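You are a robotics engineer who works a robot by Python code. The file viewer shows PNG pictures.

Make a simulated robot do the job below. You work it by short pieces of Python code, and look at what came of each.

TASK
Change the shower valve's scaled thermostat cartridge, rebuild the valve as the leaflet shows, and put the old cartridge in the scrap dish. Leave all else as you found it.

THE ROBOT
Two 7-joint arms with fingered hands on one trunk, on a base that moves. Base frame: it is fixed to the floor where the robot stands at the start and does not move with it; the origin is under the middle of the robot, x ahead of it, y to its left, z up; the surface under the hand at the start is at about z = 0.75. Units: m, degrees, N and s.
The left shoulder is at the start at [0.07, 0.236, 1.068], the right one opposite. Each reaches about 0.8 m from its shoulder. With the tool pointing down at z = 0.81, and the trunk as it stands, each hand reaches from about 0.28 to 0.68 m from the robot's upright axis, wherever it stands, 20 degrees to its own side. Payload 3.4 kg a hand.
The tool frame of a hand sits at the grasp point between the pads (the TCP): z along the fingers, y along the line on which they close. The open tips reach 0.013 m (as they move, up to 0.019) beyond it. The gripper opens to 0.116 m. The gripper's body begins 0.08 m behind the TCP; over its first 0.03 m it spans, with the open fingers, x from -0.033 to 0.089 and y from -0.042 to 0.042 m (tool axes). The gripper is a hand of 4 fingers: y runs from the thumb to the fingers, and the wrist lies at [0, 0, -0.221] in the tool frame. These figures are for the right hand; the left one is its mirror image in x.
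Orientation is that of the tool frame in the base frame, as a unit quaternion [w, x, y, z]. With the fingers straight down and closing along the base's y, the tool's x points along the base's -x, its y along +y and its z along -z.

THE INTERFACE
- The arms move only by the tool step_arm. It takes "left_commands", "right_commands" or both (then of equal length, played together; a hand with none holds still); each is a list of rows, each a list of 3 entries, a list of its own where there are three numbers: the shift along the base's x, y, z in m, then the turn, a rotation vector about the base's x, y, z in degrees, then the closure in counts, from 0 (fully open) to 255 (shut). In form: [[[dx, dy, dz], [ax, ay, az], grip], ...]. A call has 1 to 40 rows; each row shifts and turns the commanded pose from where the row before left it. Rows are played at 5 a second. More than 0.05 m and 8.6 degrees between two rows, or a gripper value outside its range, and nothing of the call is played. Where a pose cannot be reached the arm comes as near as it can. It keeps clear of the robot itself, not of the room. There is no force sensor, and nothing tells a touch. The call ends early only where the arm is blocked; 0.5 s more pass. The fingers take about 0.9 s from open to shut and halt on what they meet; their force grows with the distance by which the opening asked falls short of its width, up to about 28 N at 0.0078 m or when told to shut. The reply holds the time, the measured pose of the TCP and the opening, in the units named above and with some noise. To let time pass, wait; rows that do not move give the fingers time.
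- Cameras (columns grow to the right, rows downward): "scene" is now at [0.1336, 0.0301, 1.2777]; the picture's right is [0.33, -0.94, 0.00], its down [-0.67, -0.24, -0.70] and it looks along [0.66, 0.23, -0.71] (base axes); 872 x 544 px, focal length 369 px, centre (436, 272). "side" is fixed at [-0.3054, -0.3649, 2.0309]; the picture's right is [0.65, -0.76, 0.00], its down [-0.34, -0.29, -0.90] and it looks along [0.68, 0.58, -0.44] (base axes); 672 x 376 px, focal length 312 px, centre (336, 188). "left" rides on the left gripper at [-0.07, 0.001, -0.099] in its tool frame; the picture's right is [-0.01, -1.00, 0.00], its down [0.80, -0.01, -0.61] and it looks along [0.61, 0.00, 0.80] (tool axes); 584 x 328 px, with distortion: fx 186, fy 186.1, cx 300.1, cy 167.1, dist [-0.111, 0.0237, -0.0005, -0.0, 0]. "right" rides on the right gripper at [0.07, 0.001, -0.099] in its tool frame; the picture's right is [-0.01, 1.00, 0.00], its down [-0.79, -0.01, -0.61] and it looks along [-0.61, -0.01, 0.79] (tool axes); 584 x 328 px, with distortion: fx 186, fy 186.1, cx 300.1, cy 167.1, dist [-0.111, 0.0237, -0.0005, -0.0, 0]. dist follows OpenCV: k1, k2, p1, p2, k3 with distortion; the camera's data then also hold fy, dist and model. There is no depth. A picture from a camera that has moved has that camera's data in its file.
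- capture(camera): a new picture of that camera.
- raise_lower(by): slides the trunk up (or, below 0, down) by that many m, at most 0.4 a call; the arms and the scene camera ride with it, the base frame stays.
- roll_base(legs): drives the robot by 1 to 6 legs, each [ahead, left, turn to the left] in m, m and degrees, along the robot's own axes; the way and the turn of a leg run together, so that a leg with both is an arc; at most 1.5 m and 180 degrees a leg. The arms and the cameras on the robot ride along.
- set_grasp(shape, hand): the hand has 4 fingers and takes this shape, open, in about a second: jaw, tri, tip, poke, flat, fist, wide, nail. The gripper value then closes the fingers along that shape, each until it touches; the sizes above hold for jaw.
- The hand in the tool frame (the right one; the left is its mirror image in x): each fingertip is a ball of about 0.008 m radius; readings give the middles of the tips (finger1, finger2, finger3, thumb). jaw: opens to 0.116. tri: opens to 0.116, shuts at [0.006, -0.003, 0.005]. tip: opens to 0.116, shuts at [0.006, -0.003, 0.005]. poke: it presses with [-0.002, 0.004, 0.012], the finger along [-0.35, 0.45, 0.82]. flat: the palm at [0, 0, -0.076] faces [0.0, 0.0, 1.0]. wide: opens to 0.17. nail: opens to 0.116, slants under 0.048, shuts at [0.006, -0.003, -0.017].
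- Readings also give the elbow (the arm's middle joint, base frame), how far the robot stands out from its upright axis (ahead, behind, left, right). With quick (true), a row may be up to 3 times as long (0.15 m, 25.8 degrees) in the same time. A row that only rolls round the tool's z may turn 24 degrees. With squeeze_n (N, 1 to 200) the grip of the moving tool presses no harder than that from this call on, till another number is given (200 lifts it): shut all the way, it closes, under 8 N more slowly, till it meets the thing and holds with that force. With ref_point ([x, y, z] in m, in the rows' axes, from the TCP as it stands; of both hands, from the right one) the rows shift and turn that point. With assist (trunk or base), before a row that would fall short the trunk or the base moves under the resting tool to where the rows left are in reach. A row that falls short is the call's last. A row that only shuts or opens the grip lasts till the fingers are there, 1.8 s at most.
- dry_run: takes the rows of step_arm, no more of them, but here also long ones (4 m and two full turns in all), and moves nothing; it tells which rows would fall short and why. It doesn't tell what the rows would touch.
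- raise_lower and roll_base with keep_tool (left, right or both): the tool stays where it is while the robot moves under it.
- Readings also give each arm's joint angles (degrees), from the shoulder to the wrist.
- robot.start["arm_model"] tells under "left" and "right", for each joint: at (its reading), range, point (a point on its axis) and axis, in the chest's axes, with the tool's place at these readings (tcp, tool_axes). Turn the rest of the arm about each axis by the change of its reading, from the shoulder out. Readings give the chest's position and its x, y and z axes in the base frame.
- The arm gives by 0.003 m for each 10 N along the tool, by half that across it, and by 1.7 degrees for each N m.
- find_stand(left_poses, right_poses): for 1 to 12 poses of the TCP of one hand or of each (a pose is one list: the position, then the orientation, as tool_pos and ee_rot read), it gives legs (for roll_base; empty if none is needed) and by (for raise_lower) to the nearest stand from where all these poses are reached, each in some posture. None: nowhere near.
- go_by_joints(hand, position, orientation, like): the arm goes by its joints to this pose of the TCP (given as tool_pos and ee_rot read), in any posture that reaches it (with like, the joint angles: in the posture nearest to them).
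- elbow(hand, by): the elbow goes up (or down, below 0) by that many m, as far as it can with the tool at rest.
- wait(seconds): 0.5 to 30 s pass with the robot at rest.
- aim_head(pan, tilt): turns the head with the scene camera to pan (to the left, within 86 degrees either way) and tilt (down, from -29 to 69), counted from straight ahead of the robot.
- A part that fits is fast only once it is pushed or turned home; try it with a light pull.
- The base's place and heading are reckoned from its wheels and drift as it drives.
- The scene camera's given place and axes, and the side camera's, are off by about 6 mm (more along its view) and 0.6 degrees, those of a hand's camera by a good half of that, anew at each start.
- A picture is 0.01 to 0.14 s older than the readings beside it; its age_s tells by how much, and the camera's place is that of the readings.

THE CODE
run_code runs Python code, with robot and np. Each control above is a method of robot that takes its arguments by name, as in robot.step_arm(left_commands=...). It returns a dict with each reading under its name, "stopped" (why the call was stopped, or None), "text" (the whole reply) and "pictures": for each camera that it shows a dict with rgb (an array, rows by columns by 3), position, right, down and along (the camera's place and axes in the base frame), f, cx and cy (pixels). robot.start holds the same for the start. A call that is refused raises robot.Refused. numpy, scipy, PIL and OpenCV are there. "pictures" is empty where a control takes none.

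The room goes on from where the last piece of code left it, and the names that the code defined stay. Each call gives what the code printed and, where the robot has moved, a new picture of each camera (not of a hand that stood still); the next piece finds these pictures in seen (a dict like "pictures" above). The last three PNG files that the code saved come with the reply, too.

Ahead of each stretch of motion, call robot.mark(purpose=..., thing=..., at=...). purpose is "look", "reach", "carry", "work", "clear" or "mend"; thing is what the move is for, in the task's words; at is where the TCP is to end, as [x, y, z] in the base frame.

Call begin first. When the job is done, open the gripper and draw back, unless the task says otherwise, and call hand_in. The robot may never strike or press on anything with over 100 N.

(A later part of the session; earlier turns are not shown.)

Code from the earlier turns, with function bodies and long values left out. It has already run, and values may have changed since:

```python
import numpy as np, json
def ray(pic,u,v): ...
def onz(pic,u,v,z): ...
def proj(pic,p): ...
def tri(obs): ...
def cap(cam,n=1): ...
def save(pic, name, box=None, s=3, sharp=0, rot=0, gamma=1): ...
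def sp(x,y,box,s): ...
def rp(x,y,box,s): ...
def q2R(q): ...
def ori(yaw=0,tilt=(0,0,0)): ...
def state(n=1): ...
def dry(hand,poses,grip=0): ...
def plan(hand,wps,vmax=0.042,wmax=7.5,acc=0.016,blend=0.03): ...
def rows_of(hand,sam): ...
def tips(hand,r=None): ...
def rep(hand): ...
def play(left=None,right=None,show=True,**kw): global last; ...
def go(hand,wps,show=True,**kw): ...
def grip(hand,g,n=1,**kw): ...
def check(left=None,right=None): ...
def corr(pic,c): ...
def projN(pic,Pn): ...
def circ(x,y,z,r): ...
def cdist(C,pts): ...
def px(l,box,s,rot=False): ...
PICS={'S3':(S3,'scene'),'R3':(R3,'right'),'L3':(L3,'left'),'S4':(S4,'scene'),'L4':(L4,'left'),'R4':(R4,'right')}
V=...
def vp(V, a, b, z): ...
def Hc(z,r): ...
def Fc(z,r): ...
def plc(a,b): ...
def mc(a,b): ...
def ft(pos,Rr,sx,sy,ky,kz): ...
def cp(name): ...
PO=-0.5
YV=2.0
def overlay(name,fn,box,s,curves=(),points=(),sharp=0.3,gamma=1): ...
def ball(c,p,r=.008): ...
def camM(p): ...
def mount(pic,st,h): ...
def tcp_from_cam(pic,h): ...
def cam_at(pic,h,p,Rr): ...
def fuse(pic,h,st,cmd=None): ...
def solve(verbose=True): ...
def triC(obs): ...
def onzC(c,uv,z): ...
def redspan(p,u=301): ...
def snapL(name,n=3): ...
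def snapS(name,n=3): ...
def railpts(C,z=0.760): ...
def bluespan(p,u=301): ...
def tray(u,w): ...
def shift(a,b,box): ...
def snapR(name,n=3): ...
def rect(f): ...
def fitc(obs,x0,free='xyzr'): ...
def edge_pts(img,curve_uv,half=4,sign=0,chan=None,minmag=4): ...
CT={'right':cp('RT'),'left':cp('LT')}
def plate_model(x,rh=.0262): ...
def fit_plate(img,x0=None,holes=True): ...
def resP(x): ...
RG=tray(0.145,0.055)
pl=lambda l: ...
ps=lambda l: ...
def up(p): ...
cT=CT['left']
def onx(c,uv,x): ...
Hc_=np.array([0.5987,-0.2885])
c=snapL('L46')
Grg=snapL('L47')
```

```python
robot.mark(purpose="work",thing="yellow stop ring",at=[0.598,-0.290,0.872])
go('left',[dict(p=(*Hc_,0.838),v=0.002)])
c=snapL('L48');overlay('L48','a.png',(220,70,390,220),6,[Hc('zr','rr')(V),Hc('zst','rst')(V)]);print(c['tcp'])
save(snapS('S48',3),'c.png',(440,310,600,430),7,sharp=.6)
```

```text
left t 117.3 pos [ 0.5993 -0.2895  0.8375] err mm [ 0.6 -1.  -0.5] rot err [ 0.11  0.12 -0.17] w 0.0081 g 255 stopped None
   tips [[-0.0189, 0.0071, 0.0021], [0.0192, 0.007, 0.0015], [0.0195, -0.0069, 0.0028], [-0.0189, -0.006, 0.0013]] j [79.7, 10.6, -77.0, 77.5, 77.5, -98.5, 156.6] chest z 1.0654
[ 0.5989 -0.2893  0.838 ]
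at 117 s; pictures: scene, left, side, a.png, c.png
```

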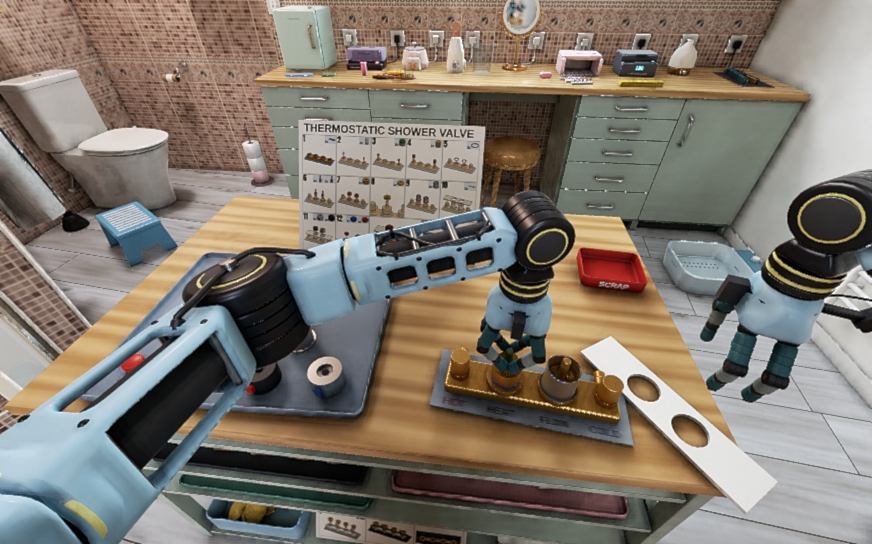

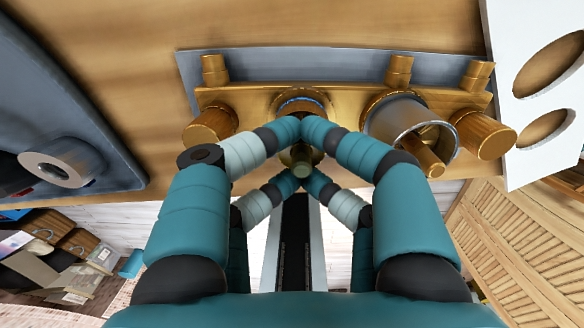

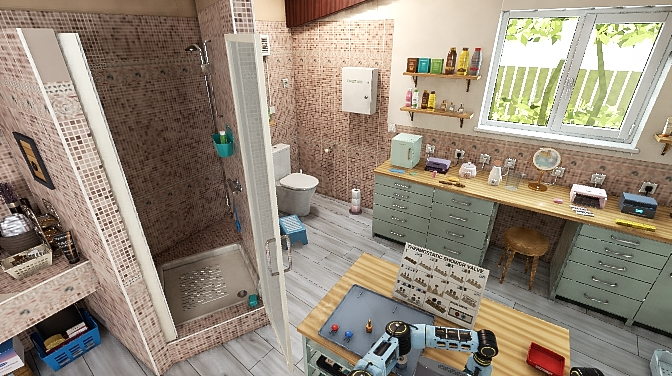

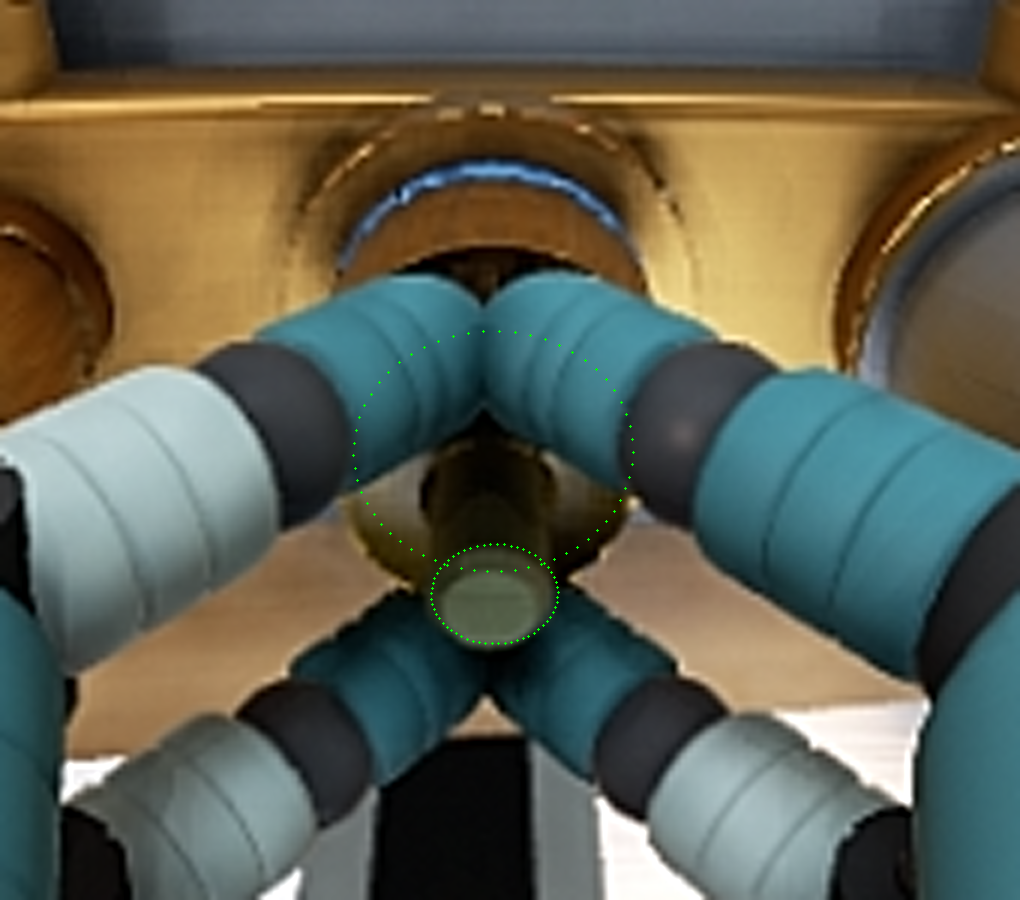

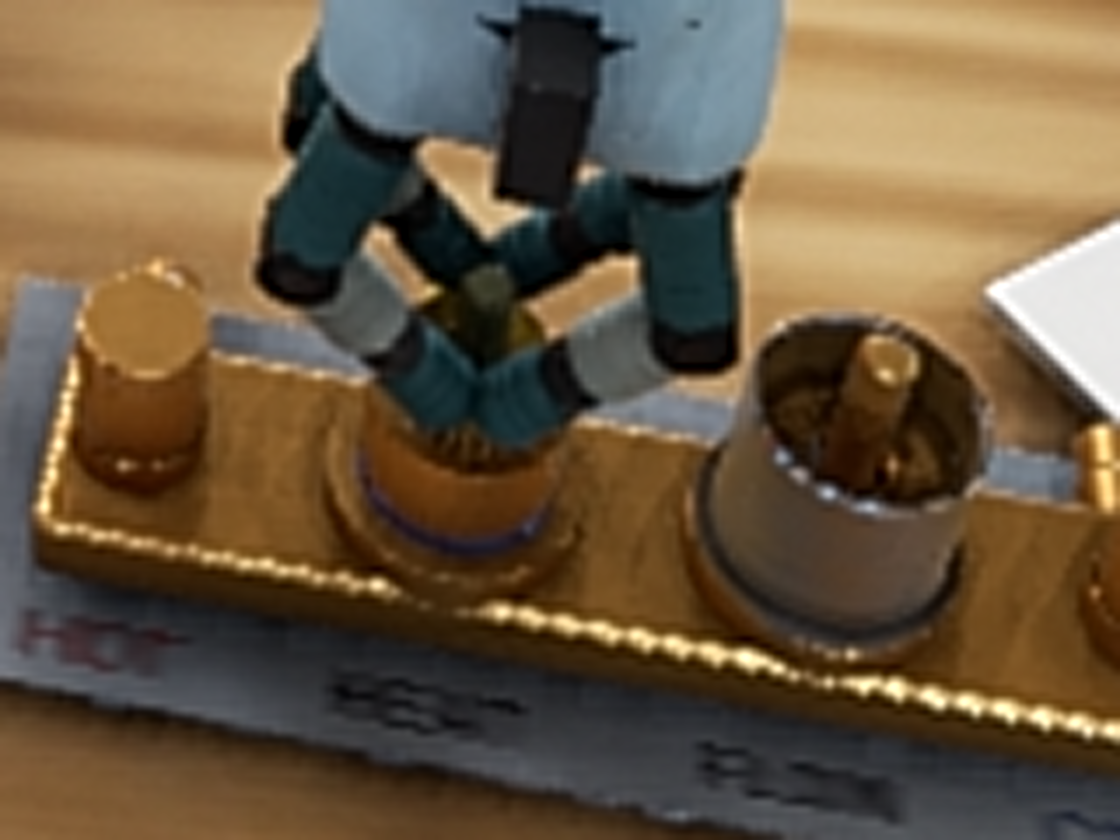

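```python
c=snapL('L49',6);save(c,'a.png',(265,120,340,185),16,gamma=.55,sharp=.3)
b=(220,70,390,220)
print(fitc([(c,px([(345,495),(375,555),(410,585),(600,548),(622,505)],b,6))],(.5989,-.2895,.83,.0157),'yz'))
print(fitc([(c,px([(420,495),(440,452),(488,437),(535,455),(555,497)],b,6))],(.5989,-.2895,.83,.007),'yzr'))
print(fitc([(cp('L47'),px([(414,520),(435,478),(483,465),(530,478),(553,520)],b,6))],(.5989,-.2895,.83,.007),'yzr'))
print(fitc([(cp('L41'),px([(408,520),(430,482),(480,468),(530,482),(551,522)],b,6))],(.5989,-.2895,.83,.007),'yzr'))
save(snapS('S49',6),'b.png',(480,335,535,395),18,sharp=.6,gamma=.55)
save(snapR('R49',6),'c.png',(300,190,400,280),10,sharp=.8,gamma=.7,rot=2)
```

```text
(array([ 0.5989, -0.2891,  0.8287,  0.0157]), 0.43)
(array([ 0.5989, -0.2894,  0.8309,  0.0072]), 0.11)
(array([ 0.5989, -0.2895,  0.8263,  0.0072]), 0.15)
(array([ 0.5989, -0.2891,  0.8236,  0.0073]), 0.15)
at 117 s; pictures: a.png, b.png, c.png
```

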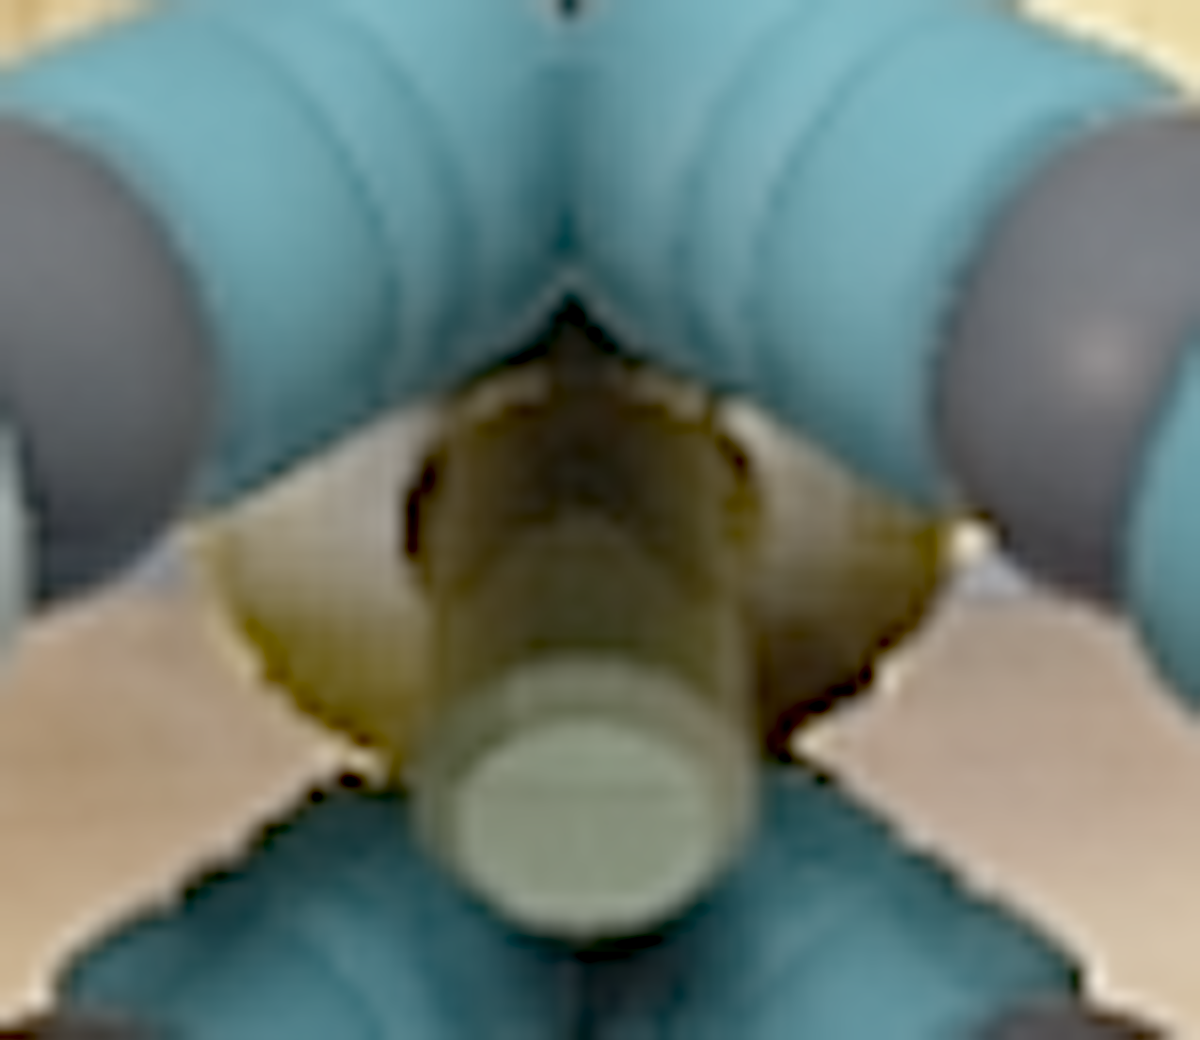

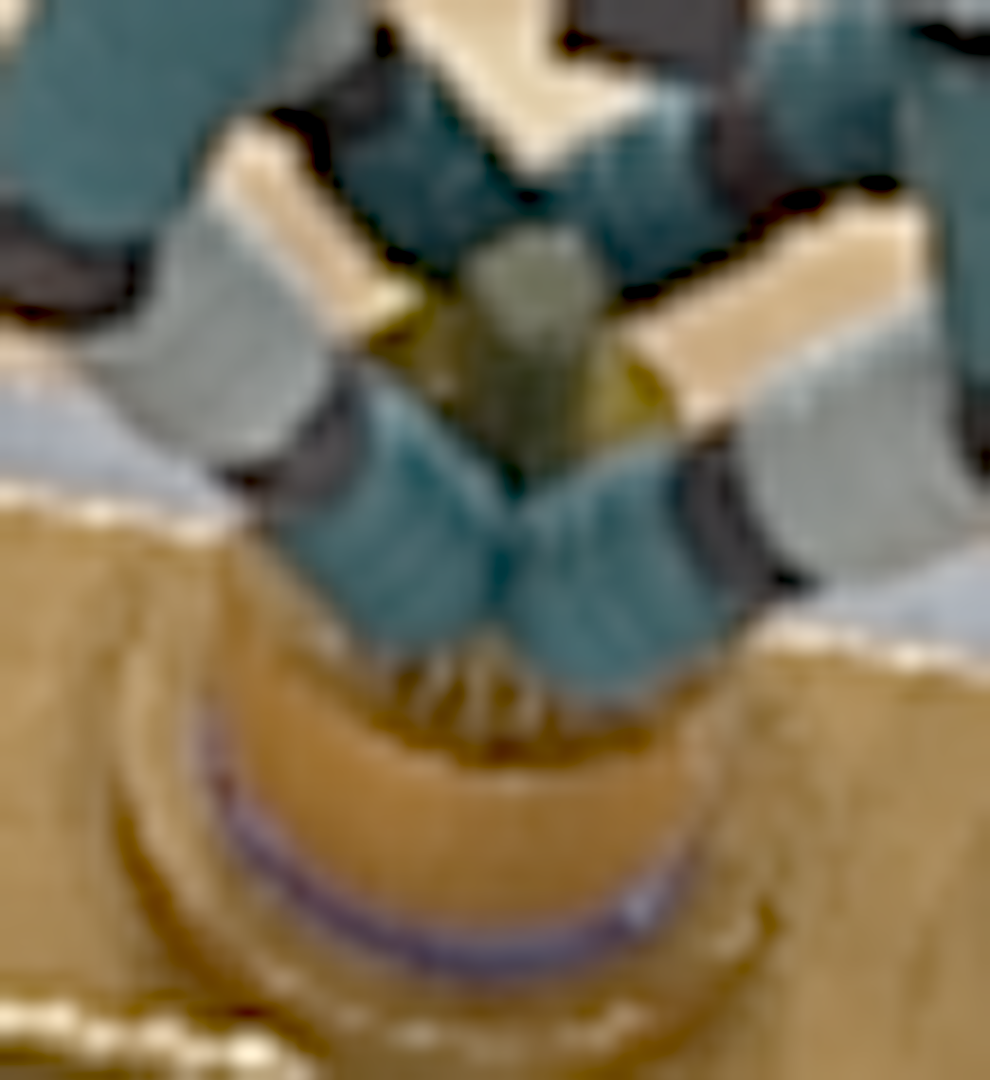

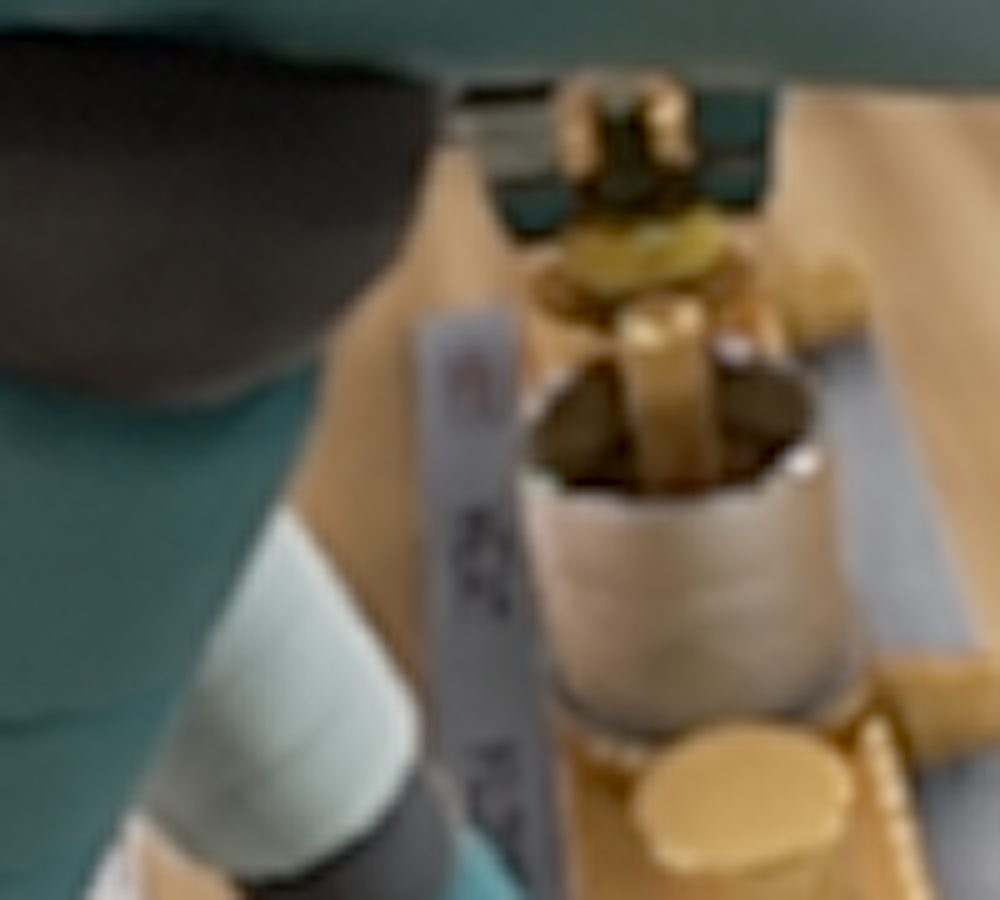

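```python
go('left',[dict(p=(*Hc_,0.852),v=0.004)])
c2=snapL('L50',6);print(c2['tcp'])
a=np.concatenate([cp('L49')['rgb'][120:185,265:340],c2['rgb'][120:185,265:340]],1);save({'rgb':a},'a.png',None,10,gamma=.55,sharp=.3)
save(snapS('S50',6),'b.png',(480,325,535,395),15,sharp=.6,gamma=.55)
save(snapR('R50',6),'c.png',(300,190,400,280),10,sharp=.8,gamma=.7,rot=2)
```

```text
left t 118.5 pos [ 0.5982 -0.2899  0.851 ] err mm [-0.5 -1.4 -1. ] rot err [ 0.11  0.12 -0.17] w 0.008 g 255 stopped None
   tips [[-0.0192, 0.0056, 0.0019], [0.0184, 0.0057, 0.002], [0.0189, -0.0065, 0.0022], [-0.0189, -0.006, 0.0013]] j [80.8, 10.5, -76.0, 77.7, 78.3, -99.9, 156.9] chest z 1.0654
[ 0.5984 -0.2892  0.8516]
at 118 s; pictures: scene, left, side, a.png, b.png, c.png
```

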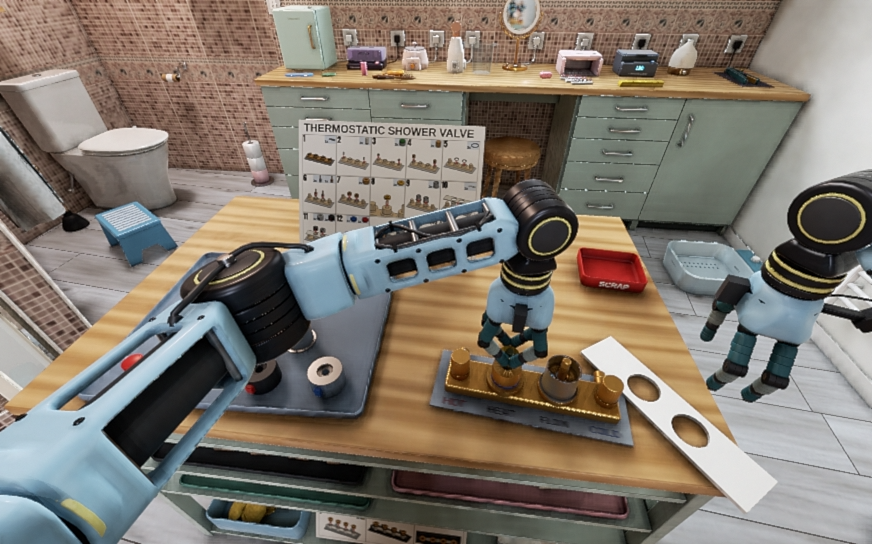

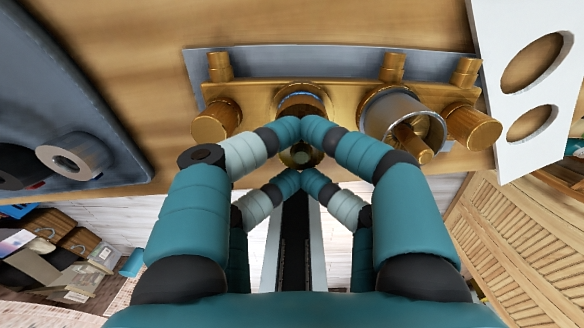

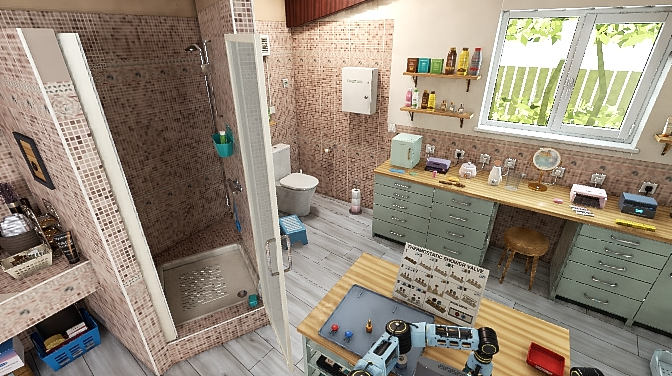

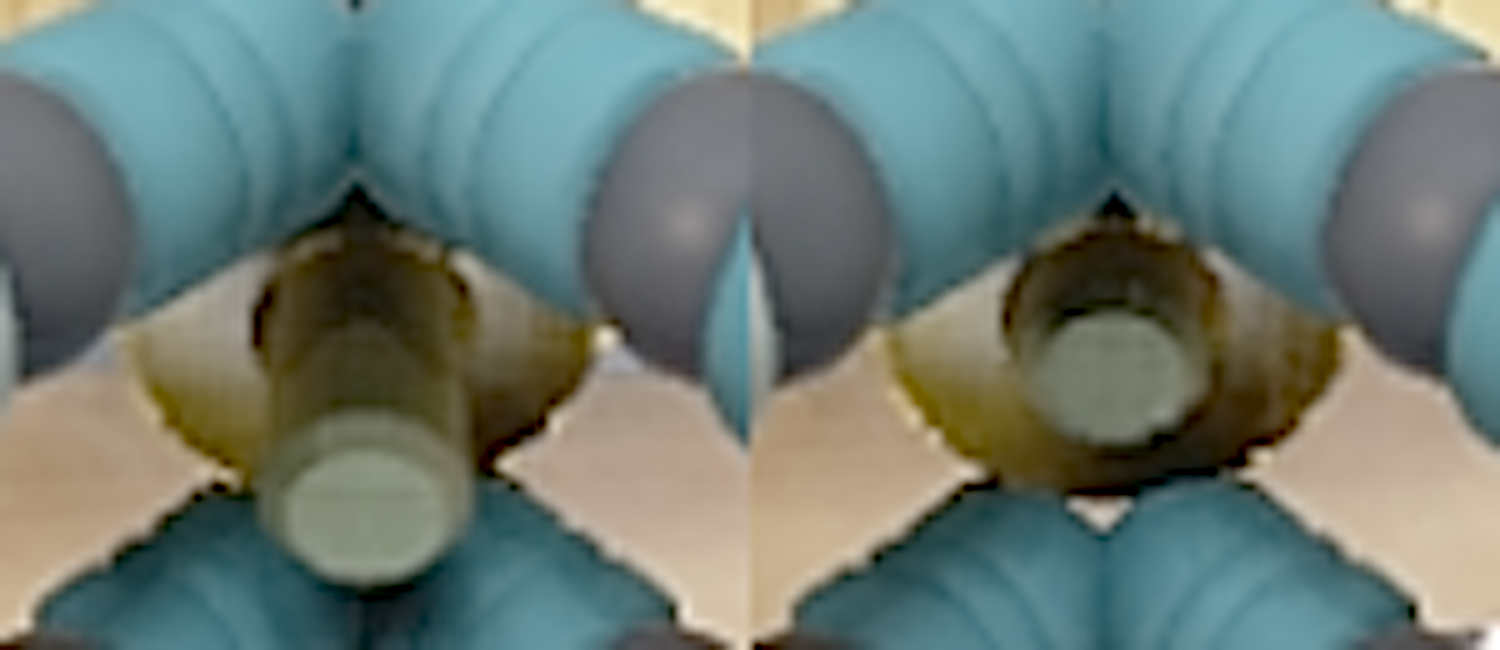

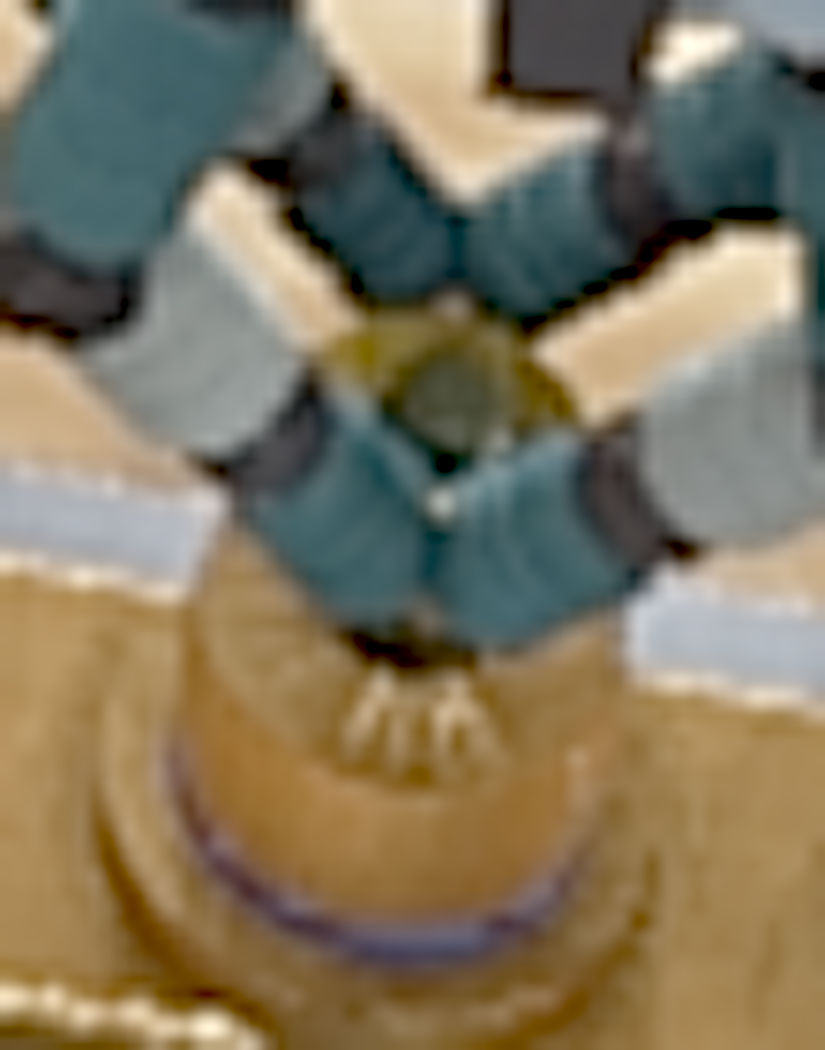

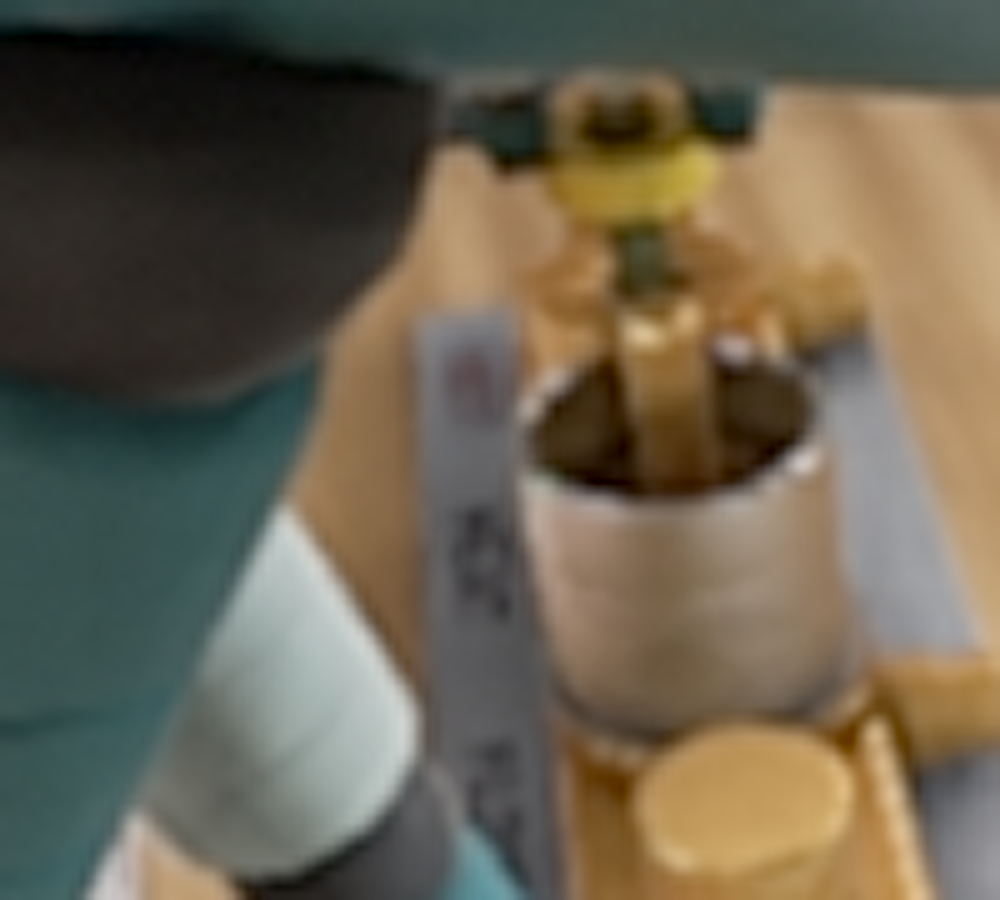

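```python
robot.mark(purpose="carry",thing="yellow stop ring",at=[*map(float,RG),0.773])
go('left',[dict(p=(*Hc_,0.868),v=0.008,b=0.002),dict(p=(*Hc_,0.882),b=0.008),dict(p=(0.605,-0.19,0.868),b=0.04),dict(p=(*RG,0.812),b=0.025),dict(p=(*RG,0.783),b=0.002),dict(p=(*RG,0.772),v=0.005)],acc=0.009,vmax=0.035)
c=snapL('L51');save(c,'a.png',(220,70,390,220),6,gamma=.7);print(c['tcp'])
save(snapS('S51',5),'b.png',(440,320,600,430),9,sharp=.6)
```

```text
left t 122.4 pos [ 0.6237 -0.012   0.7727] err mm [1.2 1.1 0.7] rot err [ 0.11  0.12 -0.17] w 0.0079 g 255 stopped None
   tips [[-0.0192, 0.0056, 0.0019], [0.0184, 0.0057, 0.002], [0.0189, -0.0065, 0.0022], [-0.0189, -0.006, 0.0013]] j [70.4, 50.5, -75.3, 87.8, 77.6, -88.9, 127.7] chest z 1.0663
[ 0.6228 -0.0124  0.7729]
at 122 s; pictures: scene, left, side, a.png, b.png
```

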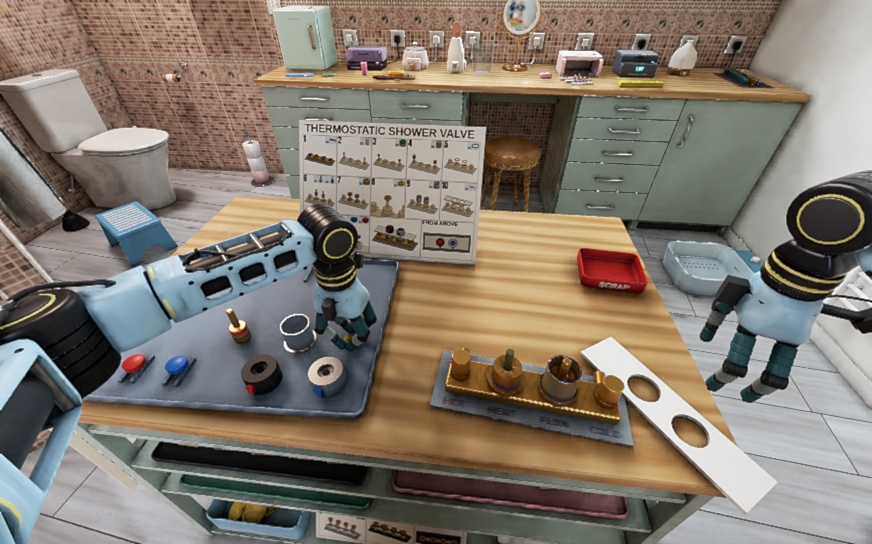

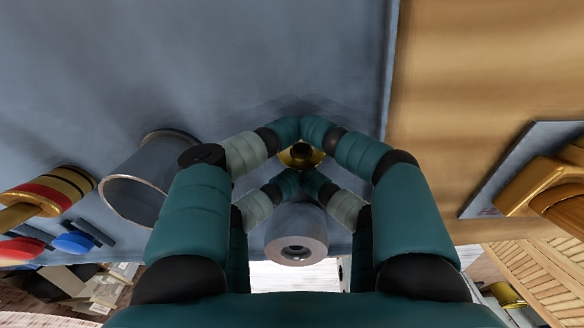

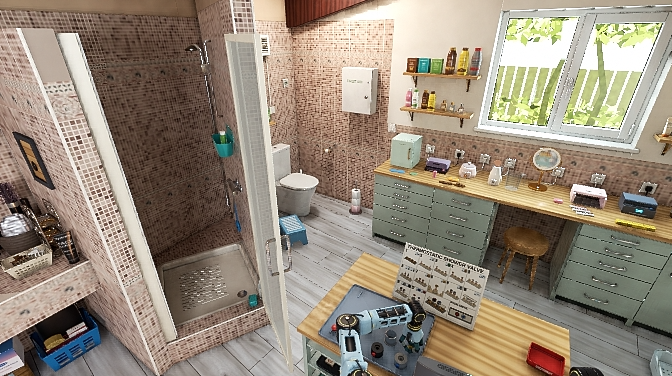

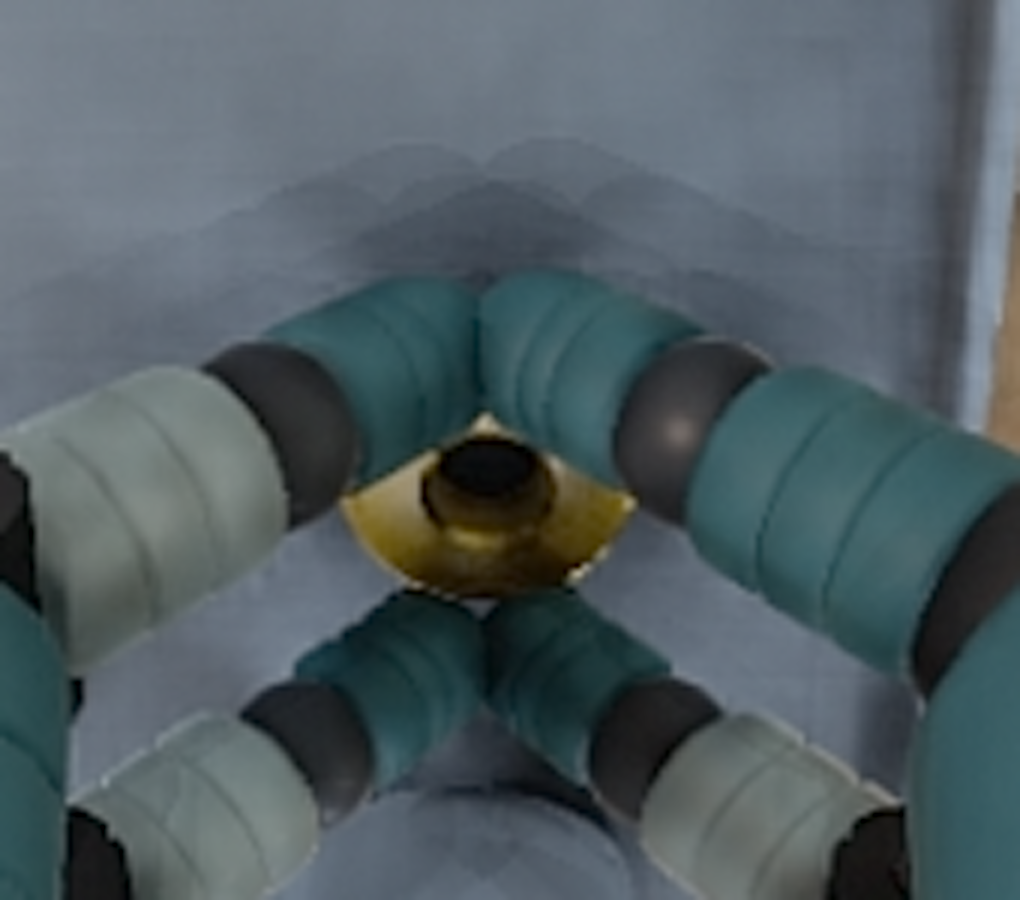

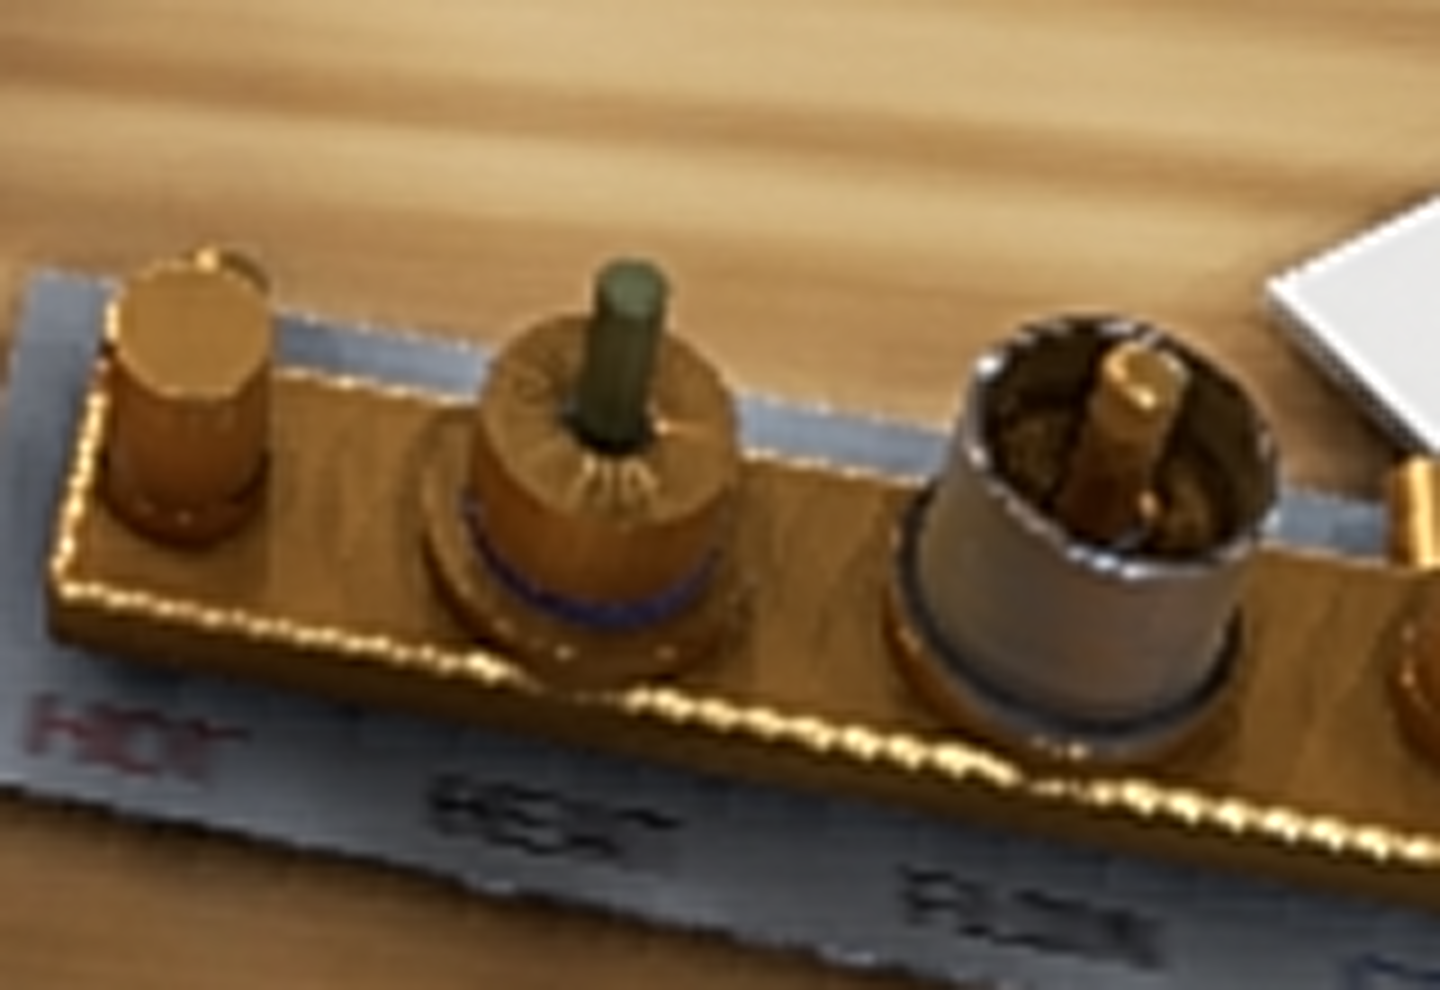

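```python
robot.mark(purpose="clear",thing="yellow stop ring",at=[*map(float,RG),0.82])
play(left=[(np.r_[RG,0.772],ori(YV),180)]*2)
c=snapL('L52');save(c,'c.png',(220,70,390,220),5,gamma=.7);print(c['tcp'])
robot.mark(purpose="reach",thing="brass nut",at=[0.599,-0.290,0.809])
Hc_=np.array([0.5987,-0.2890])
s=plan('left',[dict(p=(*RG,0.84),b=0.025,v=0.025),dict(p=(0.607,-0.15,0.878),R=ori(-88),b=0.04),dict(p=(*Hc_,0.876),R=ori(-178),g=152,b=0.012),dict(p=(*Hc_,0.83),v=0.014)],acc=0.014,wmax=8.3)
print(len(s));check(left=s);play(left=s)
c=snapL('L53');overlay('L53','a.png',(220,70,390,220),7,[Hc('zst','rst')(V),Hc('zn','rn')(V),Hc('zb','rbo')(V)]);print(c['tcp'])
```

```text
left t 124.3 pos [ 0.6237 -0.0131  0.773 ] err mm [ 1.2 -0.   1. ] rot err [ 0.11  0.12 -0.17] w 0.0356 g 180 stopped None
   tips [[-0.0186, 0.0252, 0.0039], [0.0196, 0.025, 0.0042], [0.0185, -0.0246, 0.0046], [-0.0182, -0.0251, 0.0043]] j [70.4, 50.3, -75.3, 87.8, 77.6, -89.0, 127.8] chest z 1.0663
[ 0.6232 -0.013   0.7725]
30
every row is in reach
left fingertips at the last pose, as now bent (base frame): [[0.58, -0.316, 0.826], [0.618, -0.315, 0.826], [0.616, -0.265, 0.826], [0.579, -0.266, 0.826]]
left t 131.4 pos [ 0.5978 -0.2891  0.8303] err mm [-0.9 -0.1  0.3] rot err [ 0.    0.   -0.17] w 0.0469 g 152 stopped None
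   tips [[-0.0194, 0.031, 0.004], [0.0197, 0.0297, 0.004], [0.0181, -0.0311, 0.005], [-0.0178, -0.0314, 0.0044]] j [81.9, 11.5, -82.1, 77.9, 80.8, -94.2, -22.8] chest z 1.0699
[ 0.5981 -0.2893  0.8303]
at 131 s; pictures: scene, left, side, c.png, a.png
```

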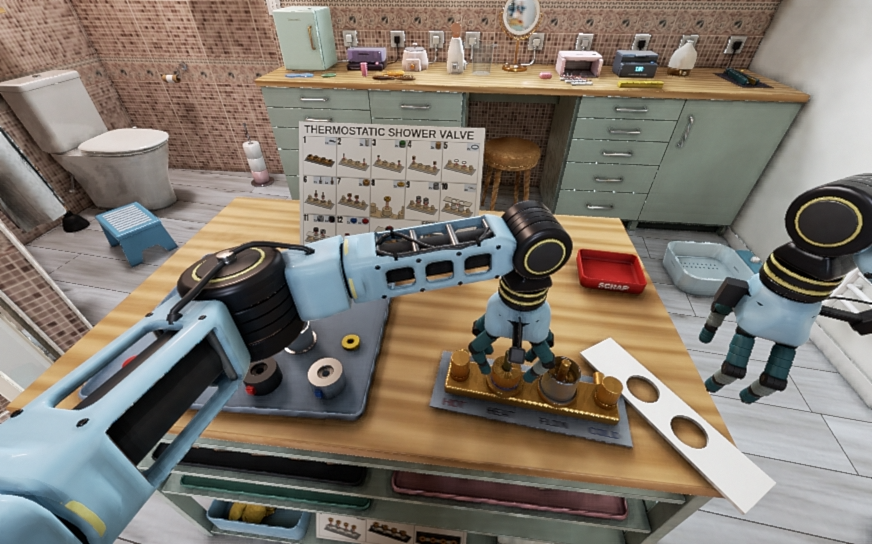

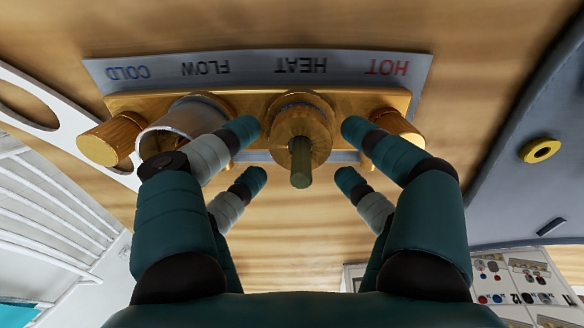

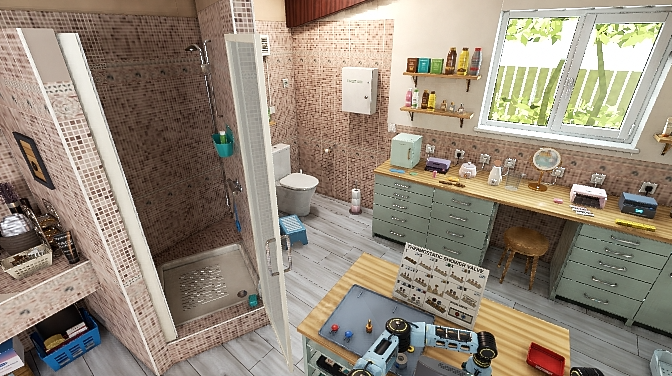

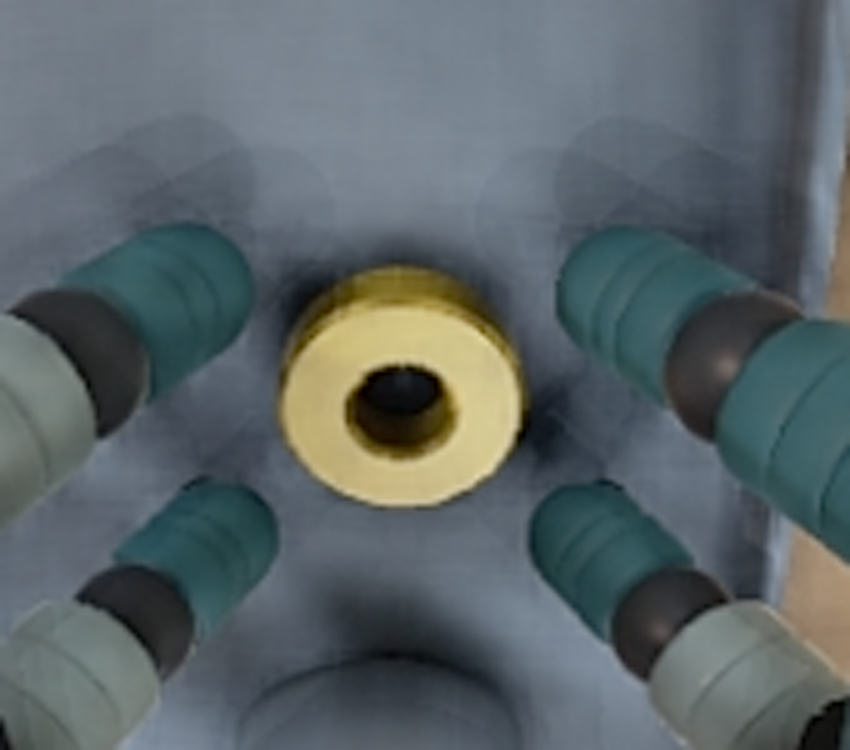

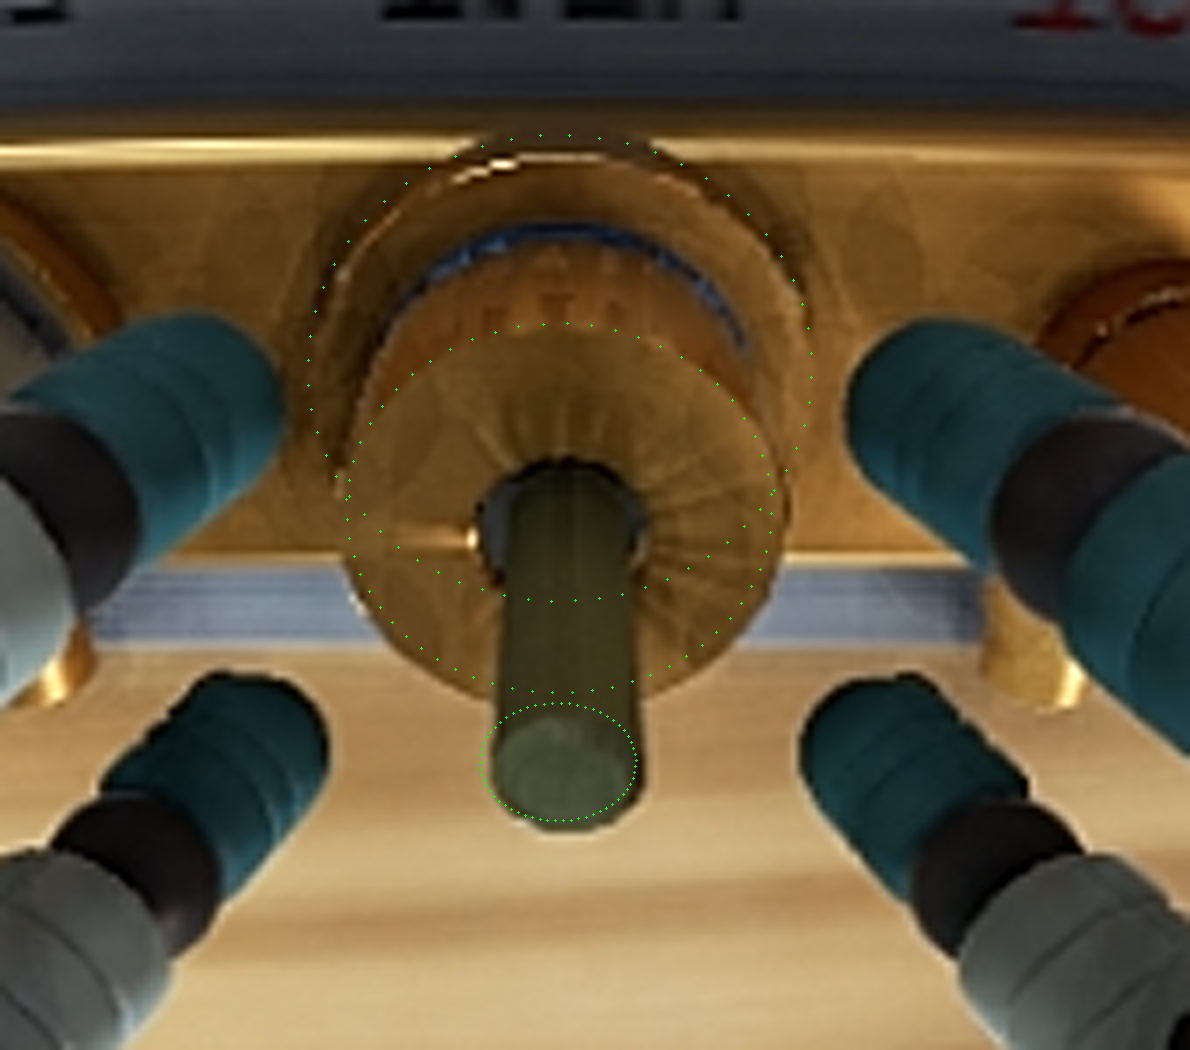

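```python
Hc_=np.array([0.5992,-0.2893])
go('left',[dict(p=(*Hc_,0.808),R=ori(-178),v=0.01)])
grip('left',255,squeeze_n=14)
Gnt=snapL('L54');save(Gnt,'a.png',(220,70,390,240),6,gamma=.8);print(Gnt['tcp'])
robot.mark(purpose="work",thing="brass nut",at=[0.599,-0.290,0.812])
go('left',[dict(p=(*Hc_,0.8125),v=0.002)])
c=snapL('L55');save(c,'b.png',(220,70,390,240),6,gamma=.8);print(shift(Gnt,c,(120,50,420,85)))
```

```text
left t 132.4 pos [ 0.5993 -0.2906  0.8086] err mm [ 0.1 -1.3  0.6] rot err [ 0.    0.   -0.17] w 0.0469 g 152 stopped None
   tips [[-0.0194, 0.031, 0.004], [0.0197, 0.0297, 0.004], [0.0181, -0.0311, 0.005], [-0.0178, -0.0314, 0.0044]] j [79.9, 11.2, -83.2, 77.0, 79.2, -92.3, -23.3] chest z 1.07
left t 134.2 pos [ 0.5999 -0.2908  0.8076] err mm [ 0.7 -1.5 -0.4] rot err [-0.    0.11 -0.17] w 0.0266 g 255 stopped None
   tips [[-0.0193, 0.0198, 0.0036], [0.0189, 0.0191, 0.0046], [0.019, -0.0191, 0.0042], [-0.0185, -0.0198, 0.0039]] j [79.9, 11.2, -83.2, 77.0, 79.2, -92.2, -23.3] chest z 1.0699
[ 0.5994 -0.2898  0.8079]
left t 135.0 pos [ 0.5999 -0.2909  0.808 ] err mm [ 0.7 -1.6 -4.5] rot err [-0.    0.11 -0.17] w 0.0265 g 255 stopped None
   tips [[-0.0195, 0.0181, 0.0039], [0.0189, 0.0191, 0.0046], [0.0198, -0.0189, 0.0043], [-0.019, -0.0189, 0.004]] j [79.9, 11.3, -83.1, 77.2, 79.2, -92.3, -23.1] chest z 1.0682
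(array([ 0.1794, -0.002 ], dtype=float32), 0.987)
at 135 s; pictures: scene, left, side, a.png, b.png
```

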